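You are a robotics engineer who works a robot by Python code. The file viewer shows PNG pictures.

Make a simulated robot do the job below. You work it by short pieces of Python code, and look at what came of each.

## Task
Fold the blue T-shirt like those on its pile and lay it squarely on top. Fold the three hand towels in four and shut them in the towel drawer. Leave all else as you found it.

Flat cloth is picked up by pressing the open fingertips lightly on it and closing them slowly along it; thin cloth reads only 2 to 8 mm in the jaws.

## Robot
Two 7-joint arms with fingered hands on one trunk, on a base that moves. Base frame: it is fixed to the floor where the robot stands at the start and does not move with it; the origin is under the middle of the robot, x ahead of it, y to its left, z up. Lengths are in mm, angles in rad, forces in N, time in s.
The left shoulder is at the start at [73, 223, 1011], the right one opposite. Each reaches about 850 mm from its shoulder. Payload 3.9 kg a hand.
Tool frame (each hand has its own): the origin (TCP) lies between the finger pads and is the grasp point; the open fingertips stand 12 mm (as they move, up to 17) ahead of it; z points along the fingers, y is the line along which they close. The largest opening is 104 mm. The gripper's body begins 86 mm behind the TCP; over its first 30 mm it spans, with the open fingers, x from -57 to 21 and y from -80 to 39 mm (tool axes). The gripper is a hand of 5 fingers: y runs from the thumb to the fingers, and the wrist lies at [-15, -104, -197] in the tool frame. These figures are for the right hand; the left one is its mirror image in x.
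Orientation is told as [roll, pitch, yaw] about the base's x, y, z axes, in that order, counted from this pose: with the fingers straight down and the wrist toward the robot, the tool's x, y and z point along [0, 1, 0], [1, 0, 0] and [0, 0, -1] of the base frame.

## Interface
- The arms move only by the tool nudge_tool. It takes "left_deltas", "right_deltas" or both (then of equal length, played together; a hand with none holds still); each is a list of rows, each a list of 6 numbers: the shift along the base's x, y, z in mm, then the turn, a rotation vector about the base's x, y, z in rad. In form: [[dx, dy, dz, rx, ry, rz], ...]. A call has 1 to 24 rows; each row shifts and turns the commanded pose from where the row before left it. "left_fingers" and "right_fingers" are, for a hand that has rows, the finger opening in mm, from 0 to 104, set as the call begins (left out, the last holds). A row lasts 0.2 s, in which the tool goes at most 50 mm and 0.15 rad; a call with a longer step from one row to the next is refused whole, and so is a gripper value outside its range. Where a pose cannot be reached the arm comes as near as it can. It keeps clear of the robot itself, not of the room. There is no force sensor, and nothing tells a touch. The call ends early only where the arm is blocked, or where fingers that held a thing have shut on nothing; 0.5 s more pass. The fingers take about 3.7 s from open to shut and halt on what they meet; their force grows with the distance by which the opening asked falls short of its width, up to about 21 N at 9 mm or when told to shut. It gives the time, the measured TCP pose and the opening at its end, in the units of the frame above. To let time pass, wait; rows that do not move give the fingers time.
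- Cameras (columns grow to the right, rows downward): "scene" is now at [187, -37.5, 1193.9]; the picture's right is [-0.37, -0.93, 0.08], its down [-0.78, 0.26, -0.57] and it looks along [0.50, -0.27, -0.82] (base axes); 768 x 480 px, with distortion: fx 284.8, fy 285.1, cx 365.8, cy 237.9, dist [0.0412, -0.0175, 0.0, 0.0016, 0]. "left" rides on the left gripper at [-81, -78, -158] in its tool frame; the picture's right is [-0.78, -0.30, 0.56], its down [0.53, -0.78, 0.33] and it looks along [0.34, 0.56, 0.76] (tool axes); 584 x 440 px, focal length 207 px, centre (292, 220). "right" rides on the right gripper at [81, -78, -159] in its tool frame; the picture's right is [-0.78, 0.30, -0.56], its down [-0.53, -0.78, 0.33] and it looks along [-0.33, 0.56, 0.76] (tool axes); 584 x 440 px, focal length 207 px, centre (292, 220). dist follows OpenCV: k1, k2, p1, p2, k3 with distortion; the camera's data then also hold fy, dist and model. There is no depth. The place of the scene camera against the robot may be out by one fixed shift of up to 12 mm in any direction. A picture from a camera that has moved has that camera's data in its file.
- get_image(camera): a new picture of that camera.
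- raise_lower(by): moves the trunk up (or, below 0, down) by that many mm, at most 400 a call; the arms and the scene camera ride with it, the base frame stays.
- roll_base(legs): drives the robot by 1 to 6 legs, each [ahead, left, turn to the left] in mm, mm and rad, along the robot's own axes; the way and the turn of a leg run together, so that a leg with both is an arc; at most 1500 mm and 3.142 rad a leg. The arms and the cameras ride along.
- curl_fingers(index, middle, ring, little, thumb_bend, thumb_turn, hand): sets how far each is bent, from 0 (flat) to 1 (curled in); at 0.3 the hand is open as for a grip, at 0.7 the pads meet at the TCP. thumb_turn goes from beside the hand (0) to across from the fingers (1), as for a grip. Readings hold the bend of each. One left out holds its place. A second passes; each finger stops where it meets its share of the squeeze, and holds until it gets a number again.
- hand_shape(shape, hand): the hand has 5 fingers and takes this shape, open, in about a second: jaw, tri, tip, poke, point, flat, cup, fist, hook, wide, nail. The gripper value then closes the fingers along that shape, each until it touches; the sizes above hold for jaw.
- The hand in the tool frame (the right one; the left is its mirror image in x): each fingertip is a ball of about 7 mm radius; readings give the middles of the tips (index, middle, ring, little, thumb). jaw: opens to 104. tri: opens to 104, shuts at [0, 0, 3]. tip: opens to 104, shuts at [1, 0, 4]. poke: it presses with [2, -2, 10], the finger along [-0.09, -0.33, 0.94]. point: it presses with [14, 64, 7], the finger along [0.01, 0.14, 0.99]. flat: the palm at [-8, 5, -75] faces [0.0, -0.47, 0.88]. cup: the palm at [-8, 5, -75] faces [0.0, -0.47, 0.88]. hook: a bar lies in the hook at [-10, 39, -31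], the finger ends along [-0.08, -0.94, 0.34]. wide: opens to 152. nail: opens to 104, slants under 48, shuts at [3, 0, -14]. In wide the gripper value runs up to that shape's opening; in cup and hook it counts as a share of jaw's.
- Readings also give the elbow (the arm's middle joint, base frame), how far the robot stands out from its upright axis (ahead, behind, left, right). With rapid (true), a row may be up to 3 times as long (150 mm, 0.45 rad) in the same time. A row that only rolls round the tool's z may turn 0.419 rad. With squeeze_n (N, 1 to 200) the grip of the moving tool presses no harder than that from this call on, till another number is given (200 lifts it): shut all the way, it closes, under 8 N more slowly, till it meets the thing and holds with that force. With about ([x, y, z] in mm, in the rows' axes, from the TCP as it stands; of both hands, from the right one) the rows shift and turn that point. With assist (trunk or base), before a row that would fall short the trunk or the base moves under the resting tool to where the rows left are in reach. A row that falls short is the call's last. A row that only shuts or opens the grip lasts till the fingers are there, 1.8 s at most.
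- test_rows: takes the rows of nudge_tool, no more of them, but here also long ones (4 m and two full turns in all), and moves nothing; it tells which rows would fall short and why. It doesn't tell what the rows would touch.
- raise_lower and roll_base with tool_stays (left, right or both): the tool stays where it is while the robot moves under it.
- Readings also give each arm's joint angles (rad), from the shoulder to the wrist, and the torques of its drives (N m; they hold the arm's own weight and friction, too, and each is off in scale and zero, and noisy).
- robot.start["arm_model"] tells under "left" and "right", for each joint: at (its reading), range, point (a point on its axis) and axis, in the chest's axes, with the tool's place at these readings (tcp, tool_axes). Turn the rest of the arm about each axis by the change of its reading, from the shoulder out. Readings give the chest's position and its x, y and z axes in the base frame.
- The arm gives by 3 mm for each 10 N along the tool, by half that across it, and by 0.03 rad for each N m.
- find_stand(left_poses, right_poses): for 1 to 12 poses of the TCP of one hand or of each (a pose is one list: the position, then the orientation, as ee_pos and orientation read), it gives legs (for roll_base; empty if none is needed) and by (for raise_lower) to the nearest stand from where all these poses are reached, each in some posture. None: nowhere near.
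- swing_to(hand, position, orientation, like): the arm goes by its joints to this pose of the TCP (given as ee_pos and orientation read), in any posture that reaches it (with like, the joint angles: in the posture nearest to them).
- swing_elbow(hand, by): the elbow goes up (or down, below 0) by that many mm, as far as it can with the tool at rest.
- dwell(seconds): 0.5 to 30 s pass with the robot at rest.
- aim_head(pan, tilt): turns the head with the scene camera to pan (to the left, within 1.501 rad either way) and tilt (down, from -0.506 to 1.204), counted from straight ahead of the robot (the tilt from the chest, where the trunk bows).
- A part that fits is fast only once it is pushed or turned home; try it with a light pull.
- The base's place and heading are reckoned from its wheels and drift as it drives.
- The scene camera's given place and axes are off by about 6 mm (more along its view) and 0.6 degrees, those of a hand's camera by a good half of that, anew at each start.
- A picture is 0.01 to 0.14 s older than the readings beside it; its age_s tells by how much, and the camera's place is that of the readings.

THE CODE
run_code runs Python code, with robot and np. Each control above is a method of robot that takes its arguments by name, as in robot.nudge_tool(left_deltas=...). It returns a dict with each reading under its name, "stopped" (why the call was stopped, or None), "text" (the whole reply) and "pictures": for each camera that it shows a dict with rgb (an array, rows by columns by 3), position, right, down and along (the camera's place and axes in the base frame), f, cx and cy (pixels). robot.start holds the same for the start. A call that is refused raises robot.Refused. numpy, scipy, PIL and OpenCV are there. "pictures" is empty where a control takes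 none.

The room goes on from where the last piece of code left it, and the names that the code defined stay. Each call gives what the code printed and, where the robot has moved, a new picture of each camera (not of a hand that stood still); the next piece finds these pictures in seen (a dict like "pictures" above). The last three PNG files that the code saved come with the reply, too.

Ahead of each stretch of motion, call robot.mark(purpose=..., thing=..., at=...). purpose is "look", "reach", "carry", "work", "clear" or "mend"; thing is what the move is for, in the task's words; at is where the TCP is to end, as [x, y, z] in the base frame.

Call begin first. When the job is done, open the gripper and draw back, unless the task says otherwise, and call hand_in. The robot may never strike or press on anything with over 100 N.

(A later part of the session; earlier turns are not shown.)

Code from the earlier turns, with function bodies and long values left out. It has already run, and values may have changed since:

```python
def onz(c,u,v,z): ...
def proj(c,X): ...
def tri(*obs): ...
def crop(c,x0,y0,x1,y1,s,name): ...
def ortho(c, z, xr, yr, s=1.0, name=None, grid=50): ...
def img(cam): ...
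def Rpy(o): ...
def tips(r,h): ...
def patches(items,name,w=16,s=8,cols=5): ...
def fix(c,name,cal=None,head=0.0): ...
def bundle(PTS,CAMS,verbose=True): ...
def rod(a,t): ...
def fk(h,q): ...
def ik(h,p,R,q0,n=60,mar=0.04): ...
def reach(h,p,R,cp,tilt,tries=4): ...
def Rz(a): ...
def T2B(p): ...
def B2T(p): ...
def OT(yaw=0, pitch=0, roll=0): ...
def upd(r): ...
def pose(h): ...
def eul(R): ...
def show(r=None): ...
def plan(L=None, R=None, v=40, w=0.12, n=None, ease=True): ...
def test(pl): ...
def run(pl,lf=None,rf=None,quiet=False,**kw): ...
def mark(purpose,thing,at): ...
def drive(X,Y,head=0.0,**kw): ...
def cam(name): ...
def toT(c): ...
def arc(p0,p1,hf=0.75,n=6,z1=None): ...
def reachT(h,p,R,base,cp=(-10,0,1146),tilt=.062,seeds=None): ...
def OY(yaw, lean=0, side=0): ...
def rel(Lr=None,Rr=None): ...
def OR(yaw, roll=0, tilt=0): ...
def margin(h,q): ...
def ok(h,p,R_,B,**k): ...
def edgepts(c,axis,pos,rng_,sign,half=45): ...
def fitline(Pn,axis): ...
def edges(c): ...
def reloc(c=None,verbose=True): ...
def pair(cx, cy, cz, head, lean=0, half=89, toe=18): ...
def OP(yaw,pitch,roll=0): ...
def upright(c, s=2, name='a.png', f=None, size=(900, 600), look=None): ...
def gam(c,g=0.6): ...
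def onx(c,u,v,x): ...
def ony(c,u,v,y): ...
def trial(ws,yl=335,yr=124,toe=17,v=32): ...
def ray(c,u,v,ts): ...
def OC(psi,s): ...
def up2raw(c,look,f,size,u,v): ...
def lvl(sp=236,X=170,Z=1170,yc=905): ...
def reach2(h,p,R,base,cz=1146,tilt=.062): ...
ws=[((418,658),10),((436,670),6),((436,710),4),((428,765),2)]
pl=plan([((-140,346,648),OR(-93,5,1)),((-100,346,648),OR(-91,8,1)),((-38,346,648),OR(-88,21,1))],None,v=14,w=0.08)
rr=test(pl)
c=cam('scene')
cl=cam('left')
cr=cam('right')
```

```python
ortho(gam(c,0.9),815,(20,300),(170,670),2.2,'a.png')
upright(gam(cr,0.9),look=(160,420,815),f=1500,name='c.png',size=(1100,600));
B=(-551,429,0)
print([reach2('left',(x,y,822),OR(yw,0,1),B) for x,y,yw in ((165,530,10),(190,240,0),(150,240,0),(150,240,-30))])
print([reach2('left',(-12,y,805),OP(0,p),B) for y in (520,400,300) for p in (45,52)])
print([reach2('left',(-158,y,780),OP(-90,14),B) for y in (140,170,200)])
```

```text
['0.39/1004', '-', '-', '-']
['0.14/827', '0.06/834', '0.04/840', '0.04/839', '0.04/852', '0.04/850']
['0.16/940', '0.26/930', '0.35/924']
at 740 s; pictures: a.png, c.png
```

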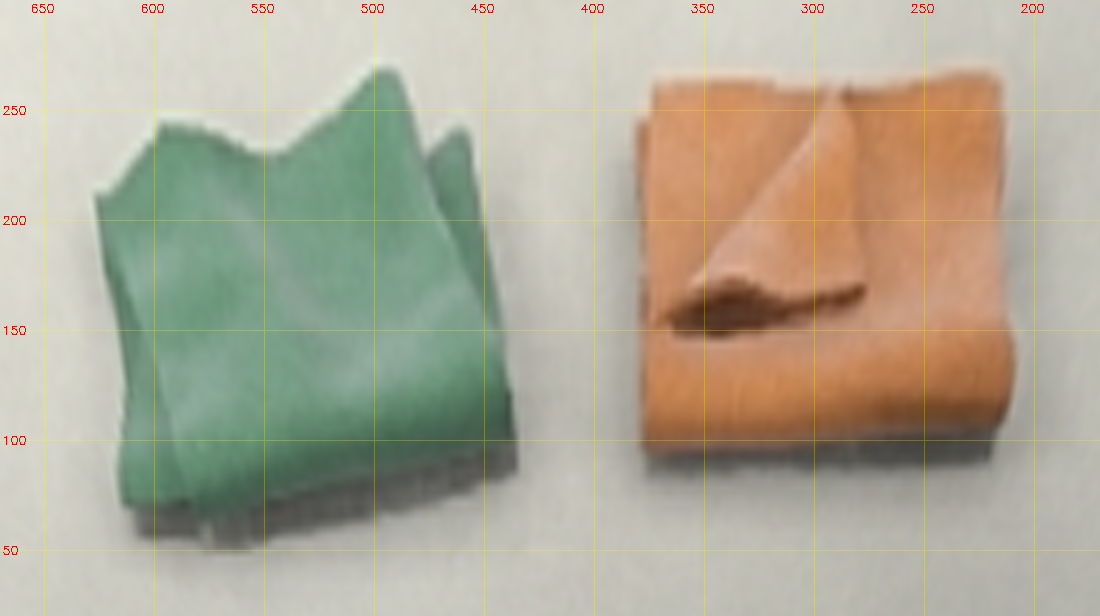

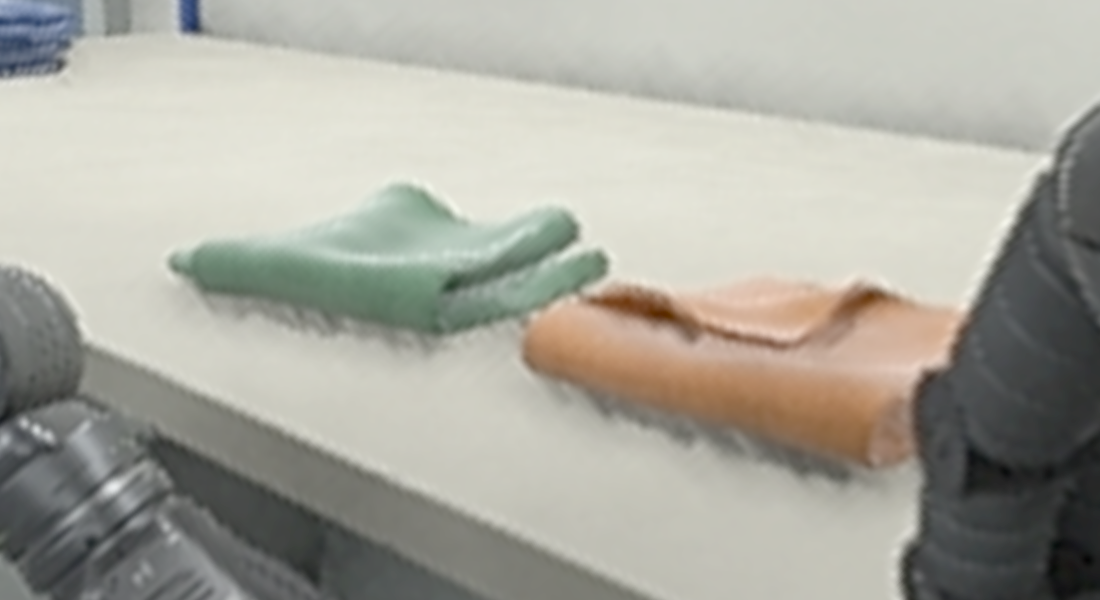

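```python
mark('reach','green hand towel',(168,535,822))
pl=plan([((-52,348,690),OR(-88,18,1)),((-95,385,780),OR(-75,10,0)),((-60,450,870),OP(-45,8)),((70,515,890),OP(-10,4)),((164,535,862),OR(11,0,1)),((168,535,836),OR(11,0,1))],None,v=36,w=0.13)
rr=test(pl); assert 'every row' in rr['text']
run(pl,lf=40,quiet=True)
run(plan([((168,535,823),OR(11,0,1))],None,v=7),quiet=True)
mark('carry','green hand towel',(42,495,823))
pl=plan([((105,515,823),OR(5,0,1)),((42,495,823),OR(-1,0,1))],None,v=16)
rr=test(pl); assert 'every row' in rr['text']
run(pl)
c=cam('scene');cl=cam('left');cr=cam('right')
ortho(gam(cl,0.9),812,(-100,220),(340,660),2.7,'a.png')
upright(gam(cr,0.9),look=(20,490,815),f=1500,name='c.png',size=(1100,600));
```

```text
N 20 every row is in reach
left fingertips at the last pose, as now bent (base frame): [[745.0, 72.0, 825.0], [739.0, 88.0, 825.0], [735.0, 104.0, 829.0], [731.0, 119.0, 841.0], [683.0, 57.0, 825.0]]
STOPPED time: 741.1
left_ee_pos: [493.2, -138.5, 735.2]
left_orientation: [0.237, 0.0, -1.258]
left_width: 37.4
left_shape: jaw
left_bend: [0.55, 0.55, 0.55, 0.55, 0.55, 1.0]
left_fingertips: [[-5.9, 27.0, 3.9], [10.9, 27.2, 3.7], [27.0, 27.0, 0.2], [42.1, 28.2, -11.9], [-0.1, -27.0, 3.3]]
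left_joint angles: [0.86, 0.297, -1.18, 1.52, 0.873, -0.939, -0.438]
left_joint torques: [9.75, -1.33, 6.58, 3.78, 0.12, 0.53, -0.09]
left_elbow: [233.0, 183.0, 929.0]
right_ee_pos: [480.1, -513.6, 891.3]
right_orientation: [-0.002, -0.433, 1.112]
right_width: 43.4
right_shape: jaw
right_bend: [0.53, 0.53, 0.53, 0.53, 0.53, 1.0]
right_fingertips: [[6.3, 28.4, 4.3], [-11.3, 29.0, 4.0], [-27.0, 29.2, 0.6], [-42.7, 32.2, -11.6], [0.3, -29.7, 3.4]]
right_joint angles: [1.894, 1.607, -2.194, 1.583, -0.368, 0.897, 1.482]
right_joint torques: [6.09, -4.57, 6.87, 0.29, 1.02, 0.18, -0.06]
right_elbow: [131.0, -693.0, 1135.0]
left joints allow a turn about the tool's z of: [2.094, -1.571]
trunk travel left (down, up): [-263.0, 129.0]
robot x, y, heading: [19.5, -151.7, 0.145]
stands out: [530.0, 390.0, 370.0, 640.0]
chest position: [6.0, -156.7, 1147.5]
chest axes: [[0.9877, 0.1438, -0.0614], [-0.1439, 0.9896, 0.0019], [0.061, 0.007, 0.9981]]
head pan, tilt: [0.0, 0.881]
stopped in row 4 (left hand): the held thing left the tool; the commanded pose is now the measured one
STOPPED time: 745.3
left_ee_pos: [514.0, -108.4, 750.0]
left_orientation: [0.227, -0.051, -0.948]
left_width: 39.1
left_shape: jaw
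left_bend: [0.55, 0.55, 0.54, 0.52, 0.55, 1.0]
left_fingertips: [[-5.9, 27.0, 3.9], [10.9, 27.2, 3.7], [28.0, 27.7, 1.2], [42.2, 32.6, -12.2], [0.3, -28.2, 2.7]]
left_joint angles: [0.803, 0.325, -1.086, 1.583, 0.637, -0.974, -0.11]
left_joint torques: [13.41, 1.63, 10.86, 2.97, -2.02, 1.96, -0.16]
left_elbow: [218.0, 190.0, 919.0]
right_ee_pos: [479.1, -513.8, 891.6]
right_orientation: [-0.003, -0.435, 1.113]
right_width: 43.4
right_shape: jaw
right_bend: [0.53, 0.53, 0.53, 0.53, 0.53, 1.0]
right_fingertips: [[6.3, 28.4, 4.3], [-11.3, 29.0, 4.0], [-27.0, 29.2, 0.6], [-42.7, 32.2, -11.6], [0.3, -29.7, 3.4]]
right_joint angles: [1.892, 1.606, -2.194, 1.581, -0.367, 0.897, 1.48]
right_joint torques: [7.27, -3.75, 6.94, 0.72, 0.84, 0.2, 0.03]
right_elbow: [132.0, -693.0, 1136.0]
left joints allow a turn about the tool's z of: [2.094, -1.571]
trunk travel left (down, up): [-262.0, 129.0]
robot x, y, heading: [19.5, -151.7, 0.145]
stands out: [560.0, 390.0, 380.0, 640.0]
chest position: [4.1, -157.1, 1147.5]
chest axes: [[0.9878, 0.144, -0.0596], [-0.1442, 0.9895, 0.0019], [0.0592, 0.0067, 0.9982]]
head pan, tilt: [0.0, 0.881]
stopped in row 14 (left hand): the arm was blocked; the commanded pose is now the measured one
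N 21 every row is in reach
left fingertips at the last pose, as now bent (base frame): [[627.0, 4.0, 821.0], [624.0, 21.0, 820.0], [623.0, 38.0, 823.0], [626.0, 53.0, 836.0], [571.0, 2.0, 821.0]]
STOPPED time: 746.5
left_ee_pos: [518.0, -104.7, 753.8]
left_orientation: [0.216, -0.061, -0.92]
left_width: 39.3
left_shape: jaw
left_bend: [0.55, 0.54, 0.54, 0.55, 0.55, 1.0]
left_fingertips: [[-5.9, 27.0, 3.9], [10.9, 27.2, 3.7], [27.6, 27.7, -0.5], [37.3, 29.5, -13.3], [0.3, -28.2, 2.7]]
left_joint angles: [0.799, 0.325, -1.065, 1.581, 0.635, -0.977, -0.096]
left_joint torques: [13.6, 2.75, 10.81, 1.45, -2.24, 1.83, -0.16]
left_elbow: [218.0, 191.0, 918.0]
right_ee_pos: [478.0, -514.6, 891.6]
right_orientation: [-0.003, -0.435, 1.112]
right_width: 43.4
right_shape: jaw
right_bend: [0.53, 0.53, 0.53, 0.53, 0.53, 1.0]
right_fingertips: [[6.3, 28.4, 4.3], [-11.3, 29.0, 4.0], [-27.0, 29.2, 0.6], [-42.7, 32.2, -11.6], [0.3, -29.7, 3.4]]
right_joint angles: [1.892, 1.607, -2.196, 1.581, -0.367, 0.897, 1.48]
right_joint torques: [7.48, -4.5, 7.44, 0.78, 0.85, 0.19, 0.01]
right_elbow: [131.0, -693.0, 1136.0]
left joints allow a turn about the tool's z of: [1.92, -1.571]
trunk travel left (down, up): [-262.0, 129.0]
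robot x, y, heading: [19.6, -151.6, 0.143]
stands out: [560.0, 390.0, 380.0, 640.0]
chest position: [3.4, -157.0, 1147.5]
chest axes: [[0.988, 0.1428, -0.0588], [-0.143, 0.9897, 0.0019], [0.0585, 0.0065, 0.9983]]
head pan, tilt: [0.0, 0.881]
stopped in row 3 (left hand): the arm was blocked; the commanded pose is now the measured one
t 746.5 stopped stopped in row 3 (left hand): the arm was blocked; the commanded pose is now the measured one
left [-50.7 398.4 753.8] [ 0.22 -0.06 -1.07] w 39.3 q [0.799, 0.325, -1.065, 1.581, 0.635, -0.977, -0.096] el [-302.  737.  918.] tq [13.6, 2.75, 10.81, 1.45, -2.24, 1.83, -0.16]
right [-153.2   -0.5  891.6] [-0.   -0.44  0.96] w 43.4 q [1.892, 1.607, -2.196, 1.581, -0.367, 0.897, 1.48] el [-524. -123. 1136.] tq [7.48, -4.5, 7.44, 0.78, 0.85, 0.19, 0.01]
base [-550.  429.    0.] -0.011 chest [-567.  426. 1148.] tilt 0.059 [-262.0, 129.0]
at 747 s; pictures: scene, left, a.png, c.png
```

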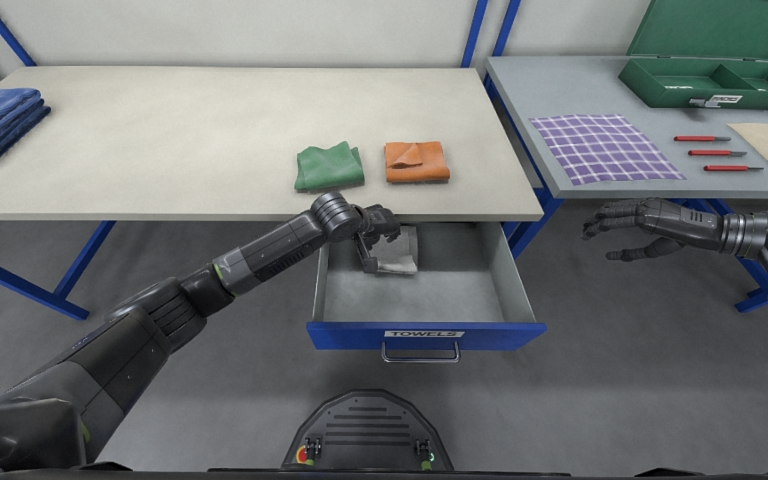

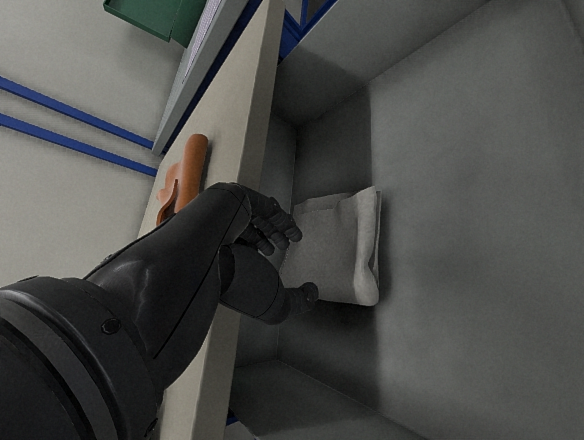

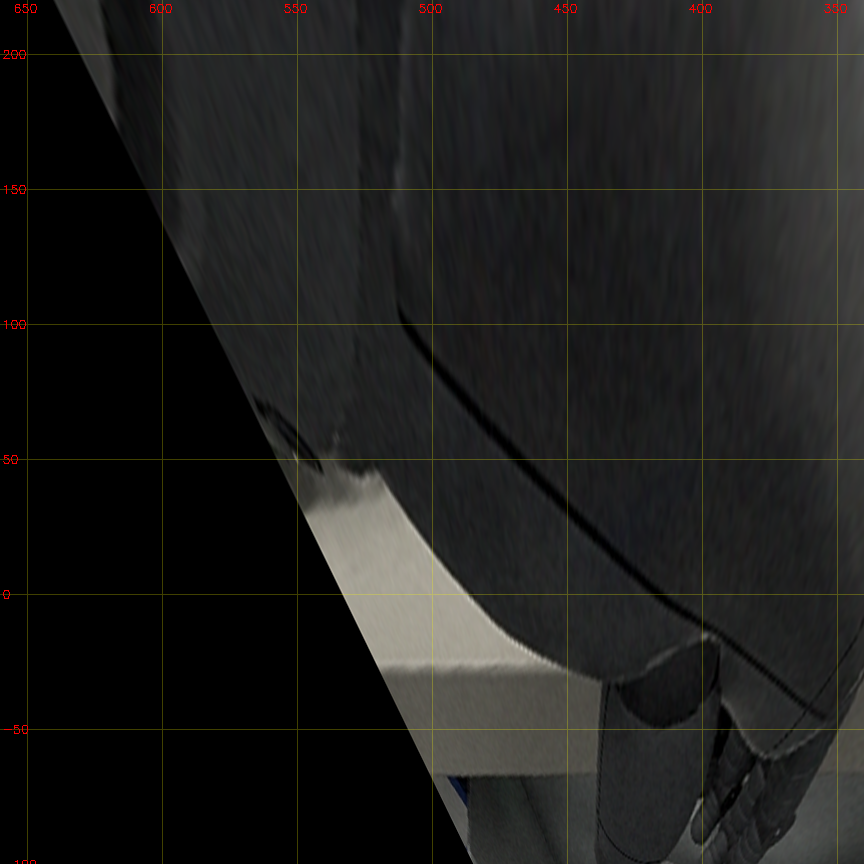

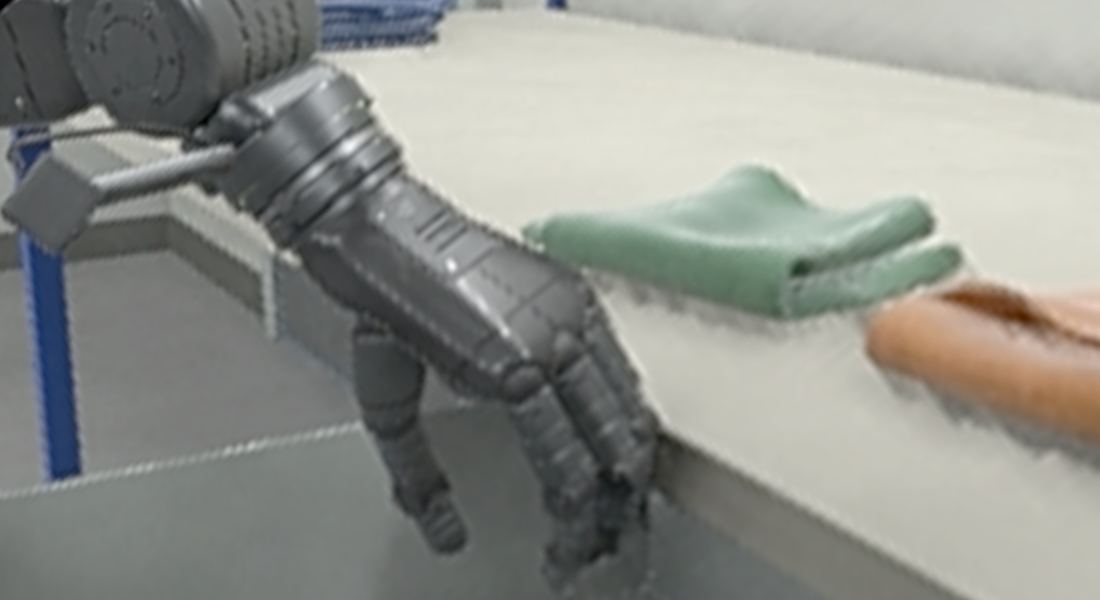

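```python
_run0=run
def run(pl,**k):
    r=_run0(pl,**k)
    if r['stopped']: raise RuntimeError(r['stopped'])
    return r
mark('mend','green hand towel',(168,535,836))
pl=plan([((-85,402,760),OR(-62,10,1)),((-100,425,820),OR(-52,5,0)),((-50,465,880),OP(-35,8)),((70,515,890),OP(-8,4)),((164,535,862),OR(11,0,1)),((168,535,838),OR(11,0,1))],None,v=32,w=0.12)
rr=test(pl); assert 'every row' in rr['text']
run(pl)
c=reloc();cl=cam('left');cr=cam('right')
ortho(gam(cl,0.9),815,(0,300),(380,680),2.7,'a.png')
upright(gam(cr,0.9),look=(150,520,815),f=1500,name='c.png',size=(1100,600));
```

```text
N 16 every row is in reach
left fingertips at the last pose, as now bent (base frame): [[746.0, 70.0, 833.0], [740.0, 86.0, 833.0], [735.0, 101.0, 837.0], [734.0, 112.0, 850.0], [692.0, 56.0, 834.0]]
t 750.3 stopped None
left [174.  535.9 837.2] [-0.02  0.    0.21] w 39.4 q [1.22, 0.03, -0.75, 0.637, 0.312, -1.112, 0.695] el [-216.  642. 1029.] tq [13.75, 0.25, 2.79, 5.19, -0.42, 0.5, -0.09]
right [-151.4   -0.7  890.9] [-0.   -0.43  0.96] w 43.4 q [1.892, 1.609, -2.194, 1.585, -0.368, 0.897, 1.48] el [-525. -124. 1136.] tq [6.5, -4.37, 6.89, -0.02, 1.05, 0.17, -0.01]
base [-551.  428.    0.] -0.011 chest [-564.  425. 1148.] tilt 0.062 [-262.0, 129.0]
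edges (array([ 0.  , -0.63]), 103, (np.float64(20.0), np.float64(1270.0))) None (array([0.002, 1.65 ]), 122, (np.float64(10.0), np.float64(736.0)))
shift [-0.6  0.5  0. ] -0.0001
at 750 s; pictures: scene, left, a.png, c.png
```

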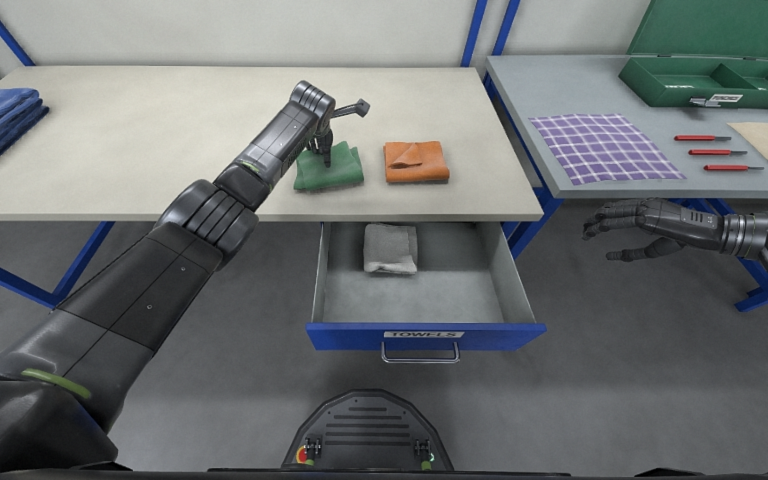

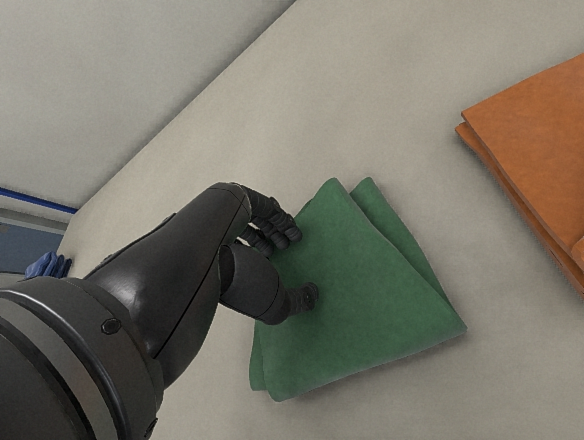

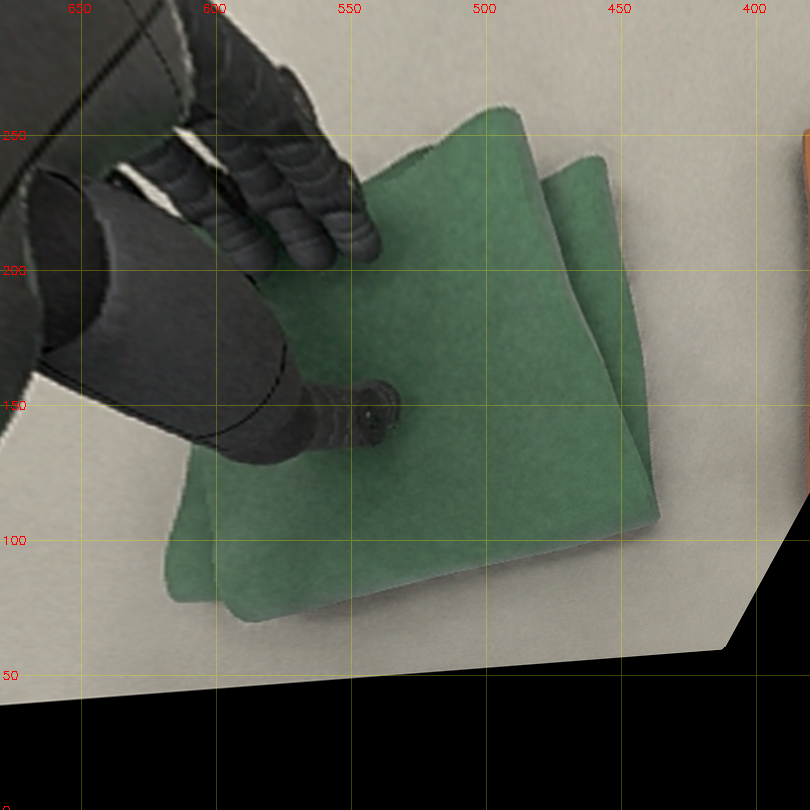

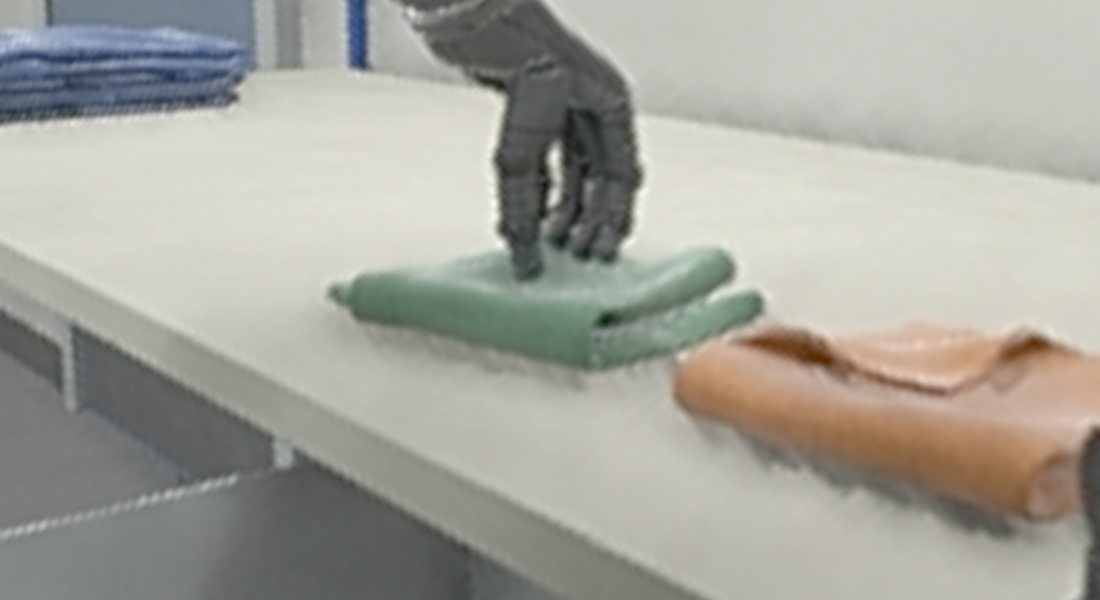

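```python
run(plan([((174,536,824),OR(12,0,1))],None,v=7),quiet=True)
mark('carry','green hand towel',(39,497,824))
pl=plan([((105,516,824),OR(5,0,1)),((39,497,824),OR(-2,0,1))],None,v=16)
rr=test(pl); assert 'every row' in rr['text']
run(pl)
c=cam('scene');cl=cam('left');cr=cam('right')
ortho(gam(cl,0.9),812,(-100,220),(340,660),2.7,'a.png')
upright(gam(cr,0.9),look=(20,490,815),f=1500,name='c.png',size=(1100,600));
```

```text
N 11 every row is in reach
left fingertips at the last pose, as now bent (base frame): [[617.0, 5.0, 817.0], [615.0, 22.0, 817.0], [613.0, 39.0, 821.0], [614.0, 53.0, 833.0], [562.0, 4.0, 817.0]]
t 754.1 stopped None
left [ 38.8 496.4 825.4] [ 0.   -0.03 -0.03] w 40.0 q [0.883, 0.274, -0.829, 1.506, 0.309, -1.401, 0.756] el [-278.  721.  938.] tq [8.0, 0.08, 2.77, 1.92, 0.75, -0.63, -0.29]
right [-151.7   -1.5  891.1] [-0.   -0.43  0.96] w 43.4 q [1.892, 1.607, -2.194, 1.583, -0.367, 0.897, 1.48] el [-524. -125. 1136.] tq [6.45, -3.99, 7.31, 0.54, 0.93, 0.07, 0.05]
base [-550.  428.    0.] -0.011 chest [-565.  425. 1148.] tilt 0.061 [-262.0, 129.0]
at 754 s; pictures: scene, left, a.png, c.png
```

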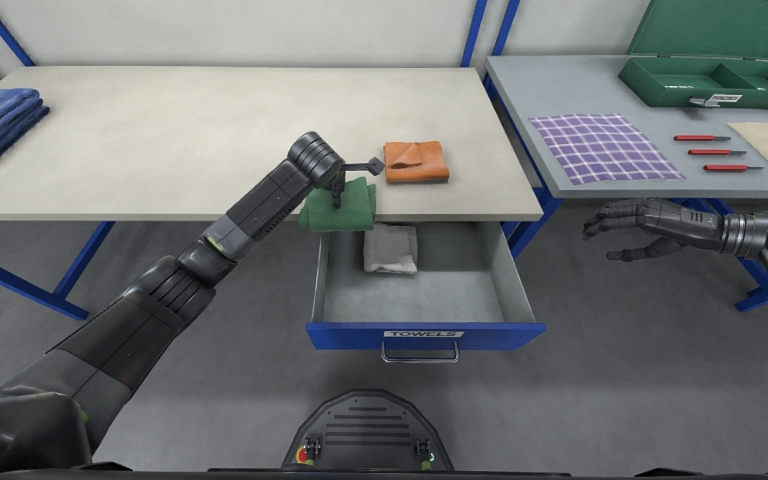

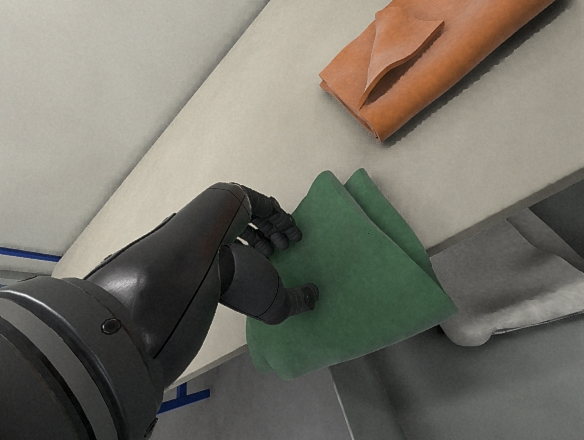

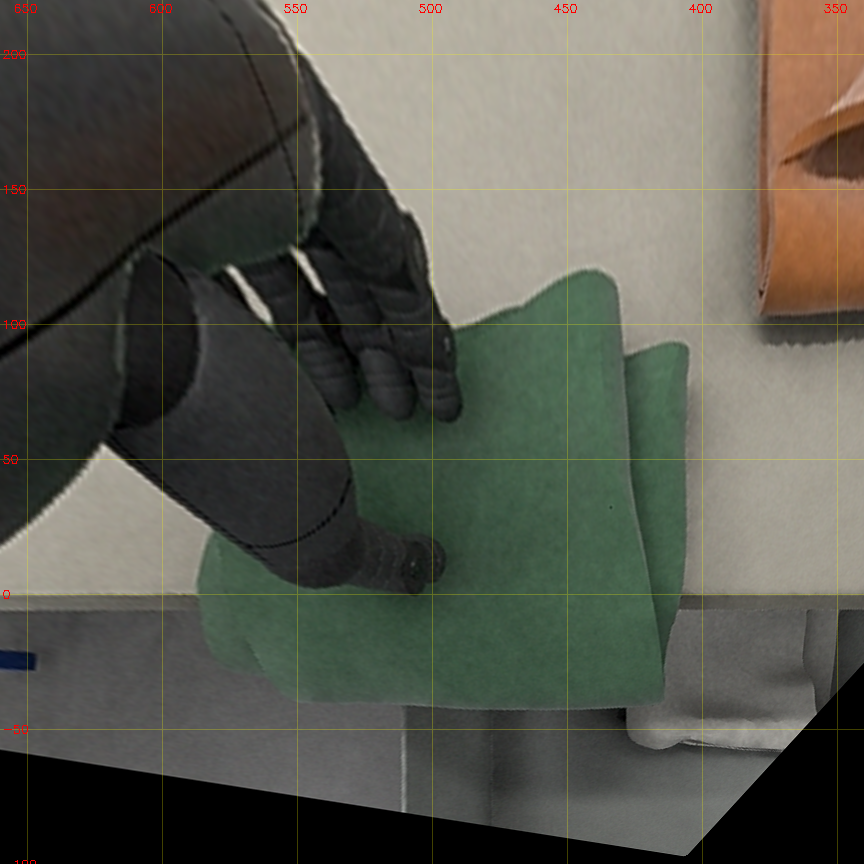

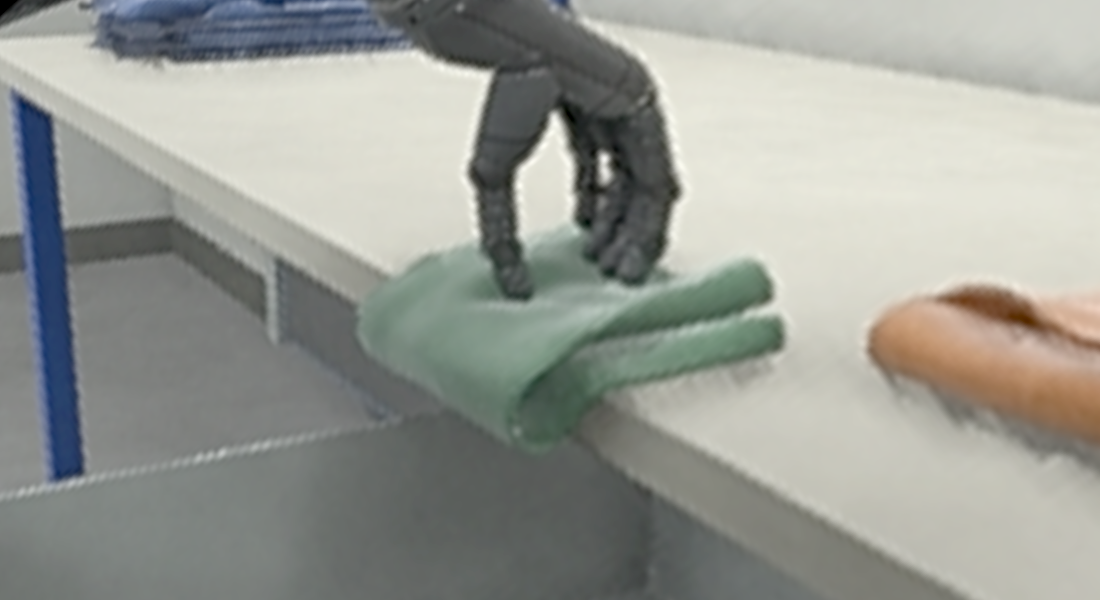

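```python
mark('reach','green hand towel',(-12,490,806))
pl=plan([((37,496,860),OP(0,2)),((-25,494,886),OP(0,28)),((-78,490,846),OP(0,50)),((-80,490,806),OP(0,57))],None,v=30,w=0.12)
rr=test(pl); assert 'every row' in rr['text']
run(pl,lf=92)
c=cam('scene');cl=cam('left');cr=cam('right')
ortho(c,808,(-100,220),(340,660),2.7,'a.png')
upright(gam(cl,0.8),look=(-30,490,800),f=600,name='b.png',size=(1100,500))
upright(gam(cr,0.9),look=(-30,490,800),f=1500,name='c.png',size=(1100,600));
```

```text
N 11 every row is in reach
left fingertips at the last pose, as now bent (base frame): [[492.0, -20.0, 822.0], [489.0, -3.0, 822.0], [484.0, 13.0, 824.0], [473.0, 26.0, 833.0], [460.0, -19.0, 776.0]]
t 757.7 stopped None
left [-80.6 491.6 802. ] [-0.01 -0.98  0.  ] w 92.5 q [0.374, 0.487, -1.208, 1.845, -1.196, -1.192, 1.672] el [-422.  785.  864.] tq [5.69, 1.83, 3.43, 5.08, -1.01, -0.32, -0.14]
right [-151.9   -1.4  891.3] [-0.   -0.43  0.96] w 43.4 q [1.892, 1.607, -2.194, 1.583, -0.368, 0.899, 1.482] el [-524. -125. 1135.] tq [6.66, -4.66, 7.02, 0.57, 0.95, 0.14, 0.0]
base [-550.  428.    0.] -0.011 chest [-565.  425. 1147.] tilt 0.061 [-262.0, 129.0]
at 758 s; pictures: scene, left, a.png, b.png, c.png
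```

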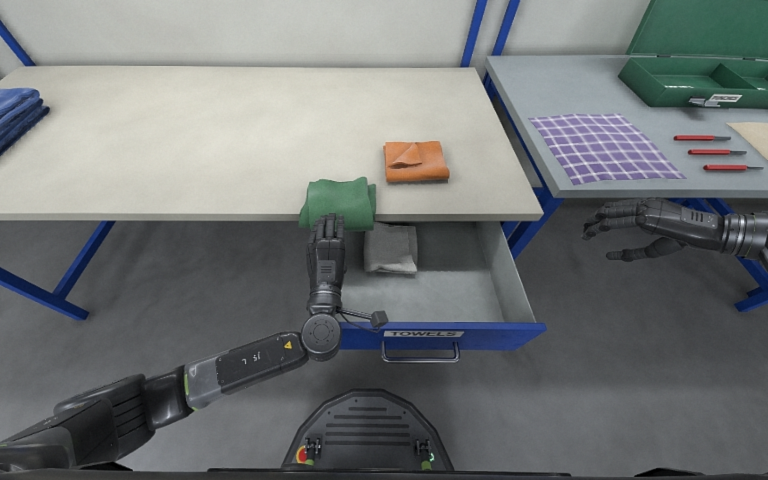

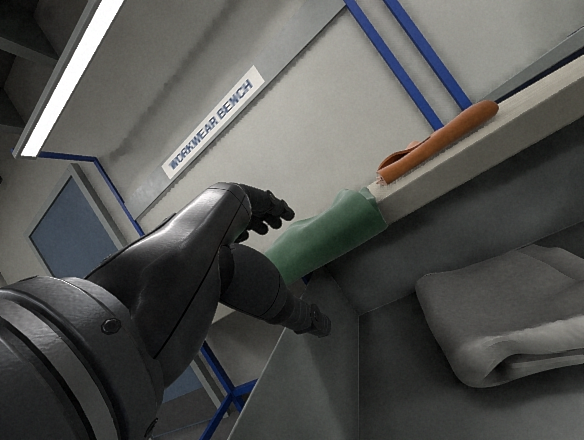

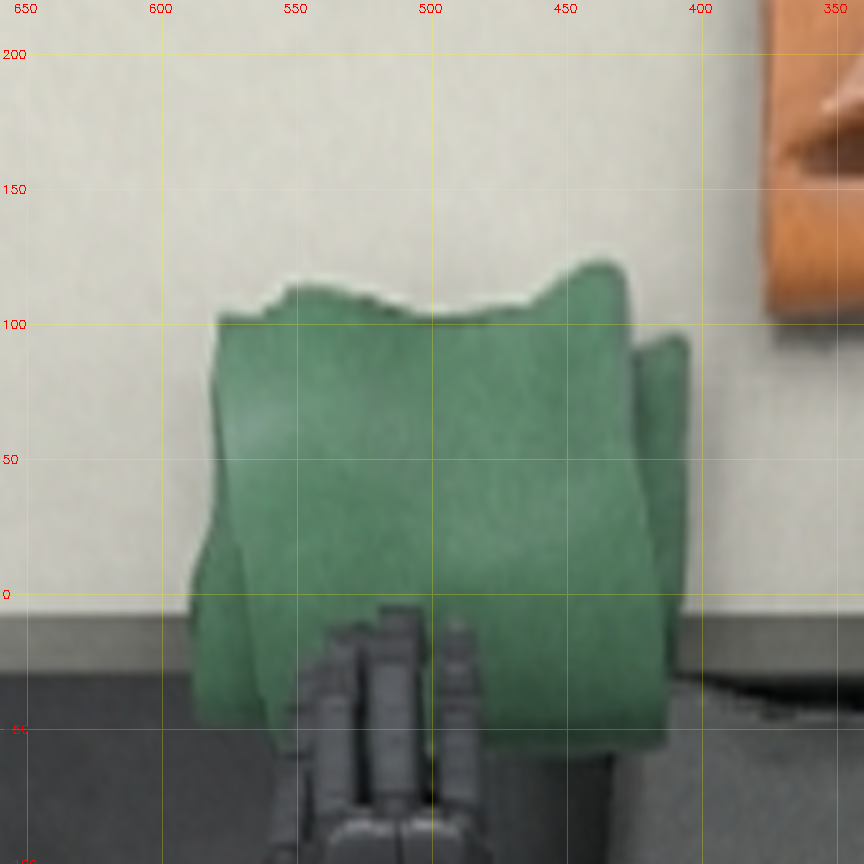

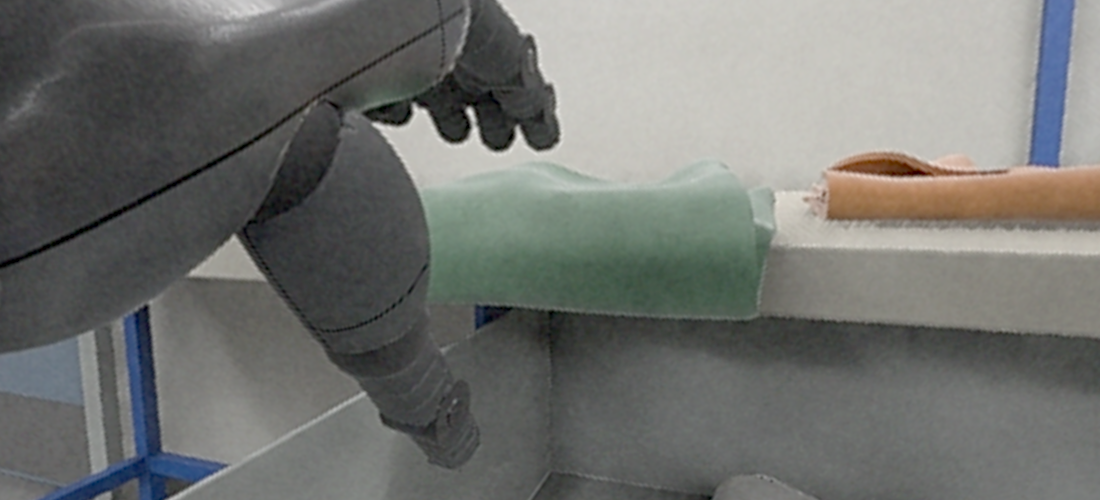

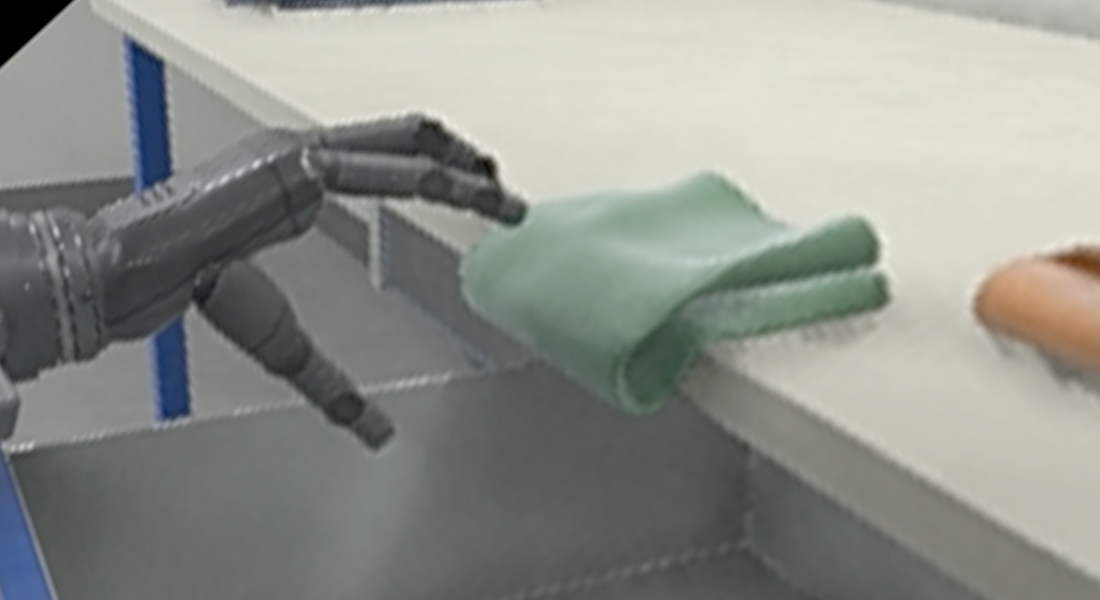

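```python
run(plan([((-35,488,799),OP(0,58)),((7,488,800),OP(0,58))],None,v=18),quiet=True)
run(rel([[-1.2,0,2.6]]*5+[[-1.25,0,0.5]]*10+[[0,0,0]]*2,None),lf=0,squeeze_n=11)
cl=cam('left');cr=cam('right')
upright(gam(cl,0.8),look=(-20,490,810),f=600,name='b.png',size=(1100,500))
upright(gam(cr,0.9),look=(-10,490,810),f=1500,name='c.png',size=(1100,600));
```

```text
t 763.7 stopped None
left [-12.3 487.2 818.3] [ 0.   -1.02 -0.  ] w 8.8 q [0.496, 0.417, -1.152, 1.689, -1.141, -1.098, 1.693] el [-385.  764.  871.] tq [6.56, 0.38, 3.87, 4.27, -0.48, -0.27, -0.17]
right [-152.    -1.5  891.2] [-0.   -0.43  0.96] w 43.4 q [1.892, 1.607, -2.194, 1.583, -0.367, 0.897, 1.48] el [-524. -125. 1135.] tq [6.62, -4.36, 7.49, 0.63, 0.92, 0.12, 0.01]
base [-550.  428.    0.] -0.011 chest [-565.  425. 1148.] tilt 0.061 [-262.0, 129.0]
at 764 s; pictures: scene, left, b.png, c.png
```

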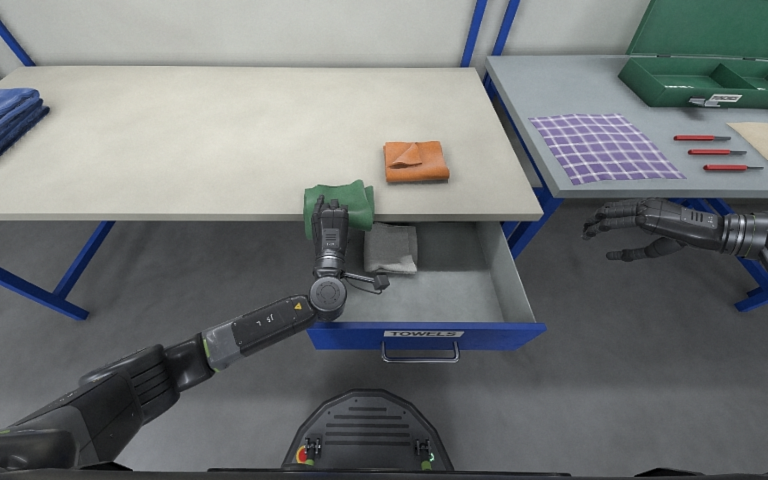

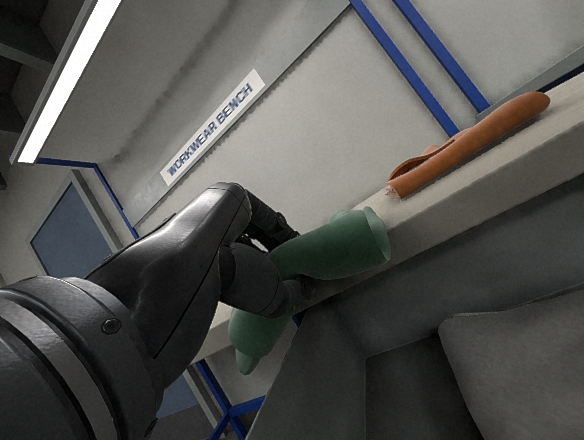

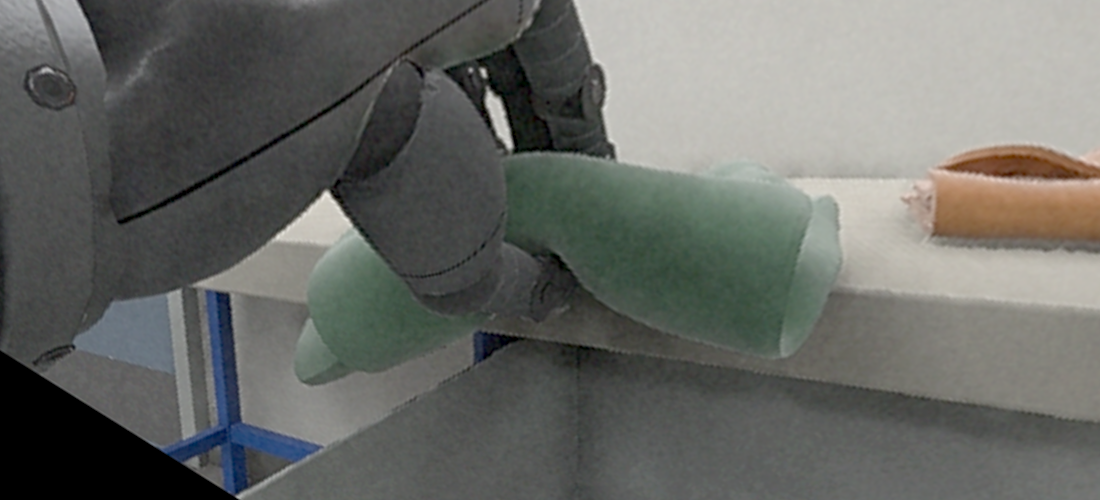

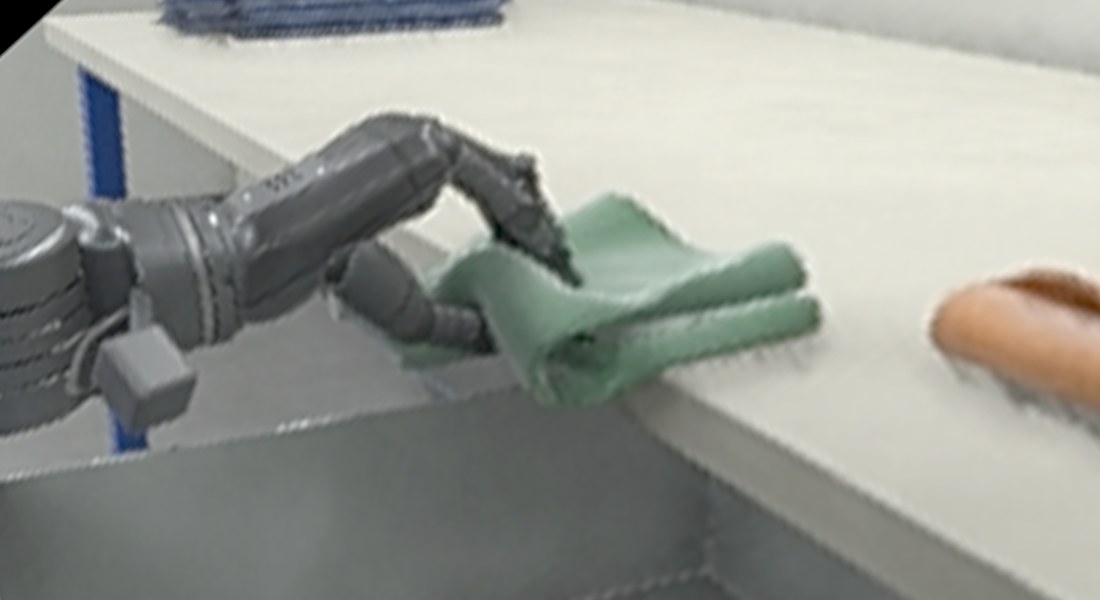

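```python
mark('carry','green hand towel',(-158,255,795))
pl=plan([((-22,487,852),OP(0,44)),((-50,482,905),OP(0,20)),((-100,455,915),OP(-15,8)),((-146,370,872),OP(-55,6)),((-158,290,820),OP(-84,9)),((-158,255,797),OP(-90,11))],None,v=24,w=0.1)
rr=test(pl); assert 'every row' in rr['text']
run(pl)
c=cam('scene');cl=cam('left');cr=cam('right')
crop(gam(c,0.7),380,215,520,340,7,'a.png')
upright(gam(cl,0.8),look=(-158,255,730),f=500,name='b.png',size=(900,700))
upright(gam(cr,0.8),look=(-158,255,730),f=900,name='c.png',size=(900,700));
```

```text
N 28 every row is in reach
left fingertips at the last pose, as now bent (base frame): [[429.0, -270.0, 793.0], [445.0, -266.0, 793.0], [462.0, -260.0, 796.0], [482.0, -295.0, 816.0], [431.0, -243.0, 789.0]]
t 770.8 stopped None
left [-157.1  255.5  795.3] [ 0.   -0.19 -1.57] w 4.8 q [0.846, 0.101, -1.1, 1.506, 1.122, -1.026, -0.51] el [-284.  663.  920.] tq [9.67, -3.26, 5.94, 4.52, 0.4, 0.86, -0.15]
right [-151.2   -1.4  891. ] [-0.   -0.43  0.96] w 43.4 q [1.894, 1.609, -2.192, 1.587, -0.372, 0.895, 1.485] el [-524. -125. 1135.] tq [6.78, -4.1, 7.31, 0.6, 1.02, 0.09, 0.02]
base [-550.  428.    0.] -0.011 chest [-564.  424. 1147.] tilt 0.062 [-262.0, 129.0]
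at 772 s; pictures: scene, left, a.png, b.png, c.png
```

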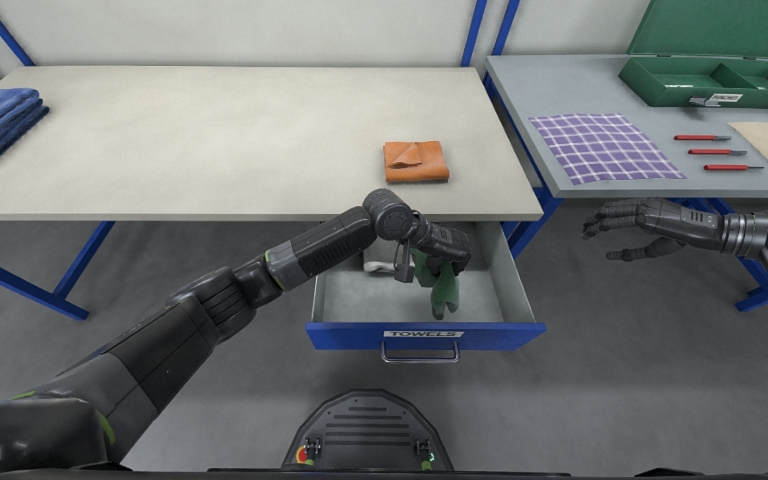

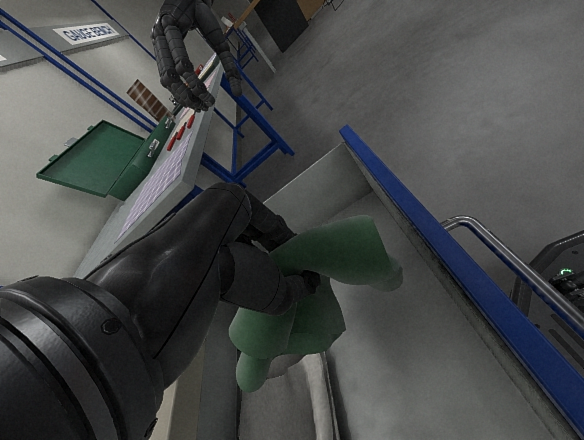

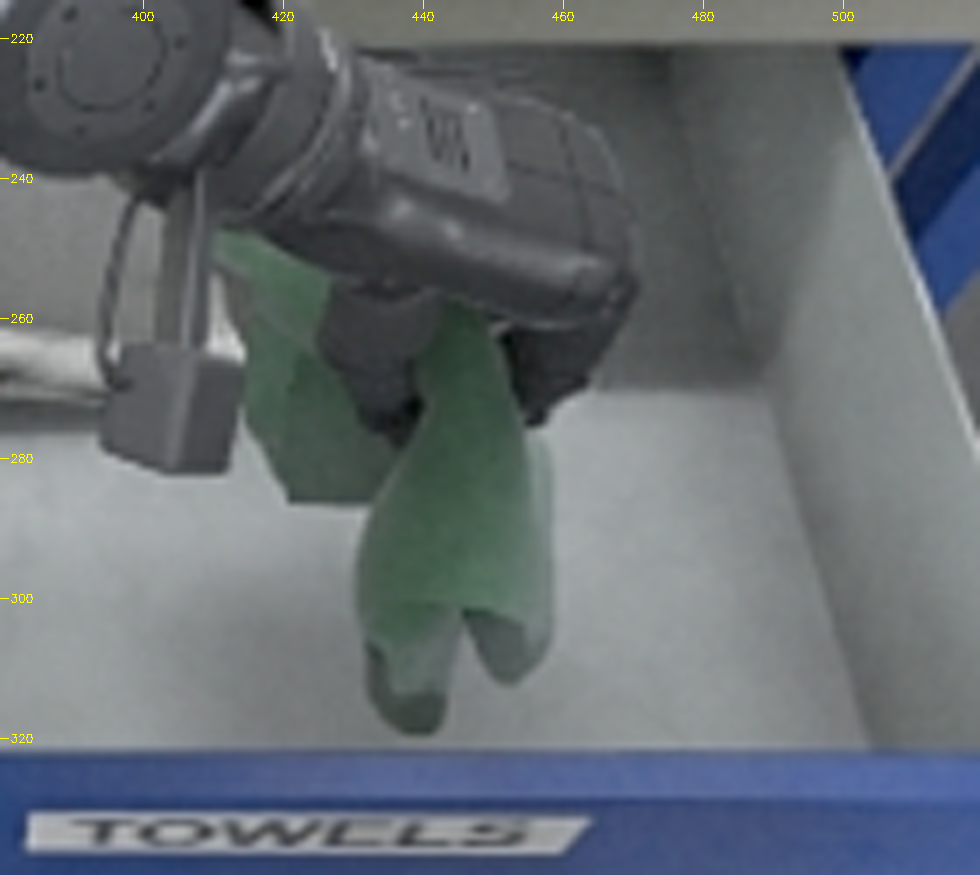

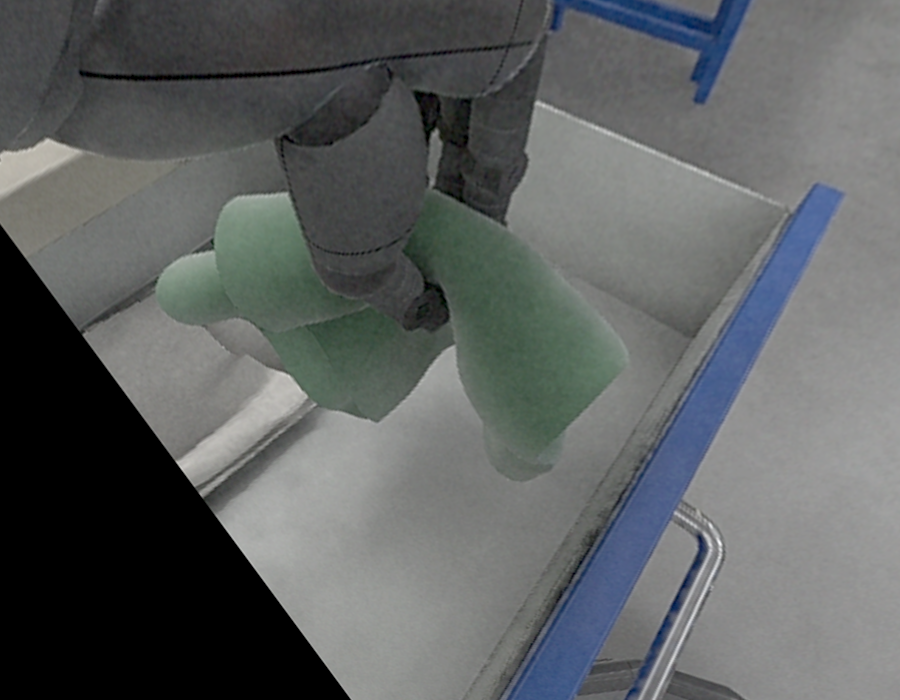

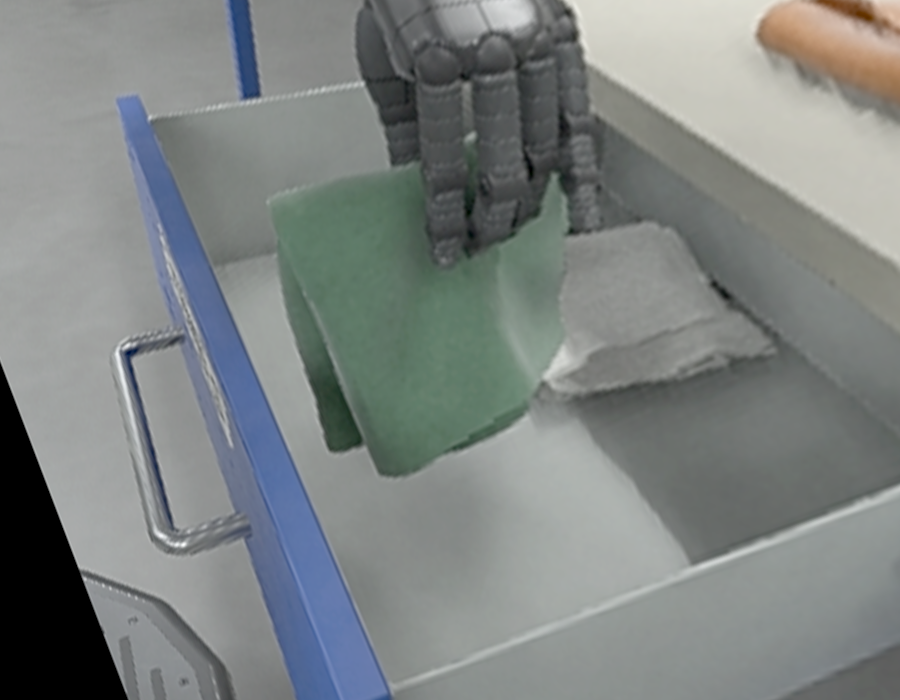

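```python
print('open corner',tri((c,421,286),(cl,345,330)))
print('closed lower',tri((c,440,319),(cl,398,288)))
print('crease closed end',tri((c,456,301),(cl,373,217)))
print('open crease end', onz(cl,247,390,750),onz(cl,247,390,770), onz(c,410,250,760))
```

```text
open corner (array([-126.9,  287.6,  661.3]), [0.6, 0.6])
closed lower (array([-203.6,  250.2,  629.4]), [6.7, 6.7])
crease closed end (array([-230.9,  255.9,  799.9]), [4.9, 4.9])
open crease end [-43.431 327.959 750.   ] [-64.627 331.217 770.   ] [-80.712 323.516 760.   ]
at 772 s; pictures: none, as the robot has not moved
```

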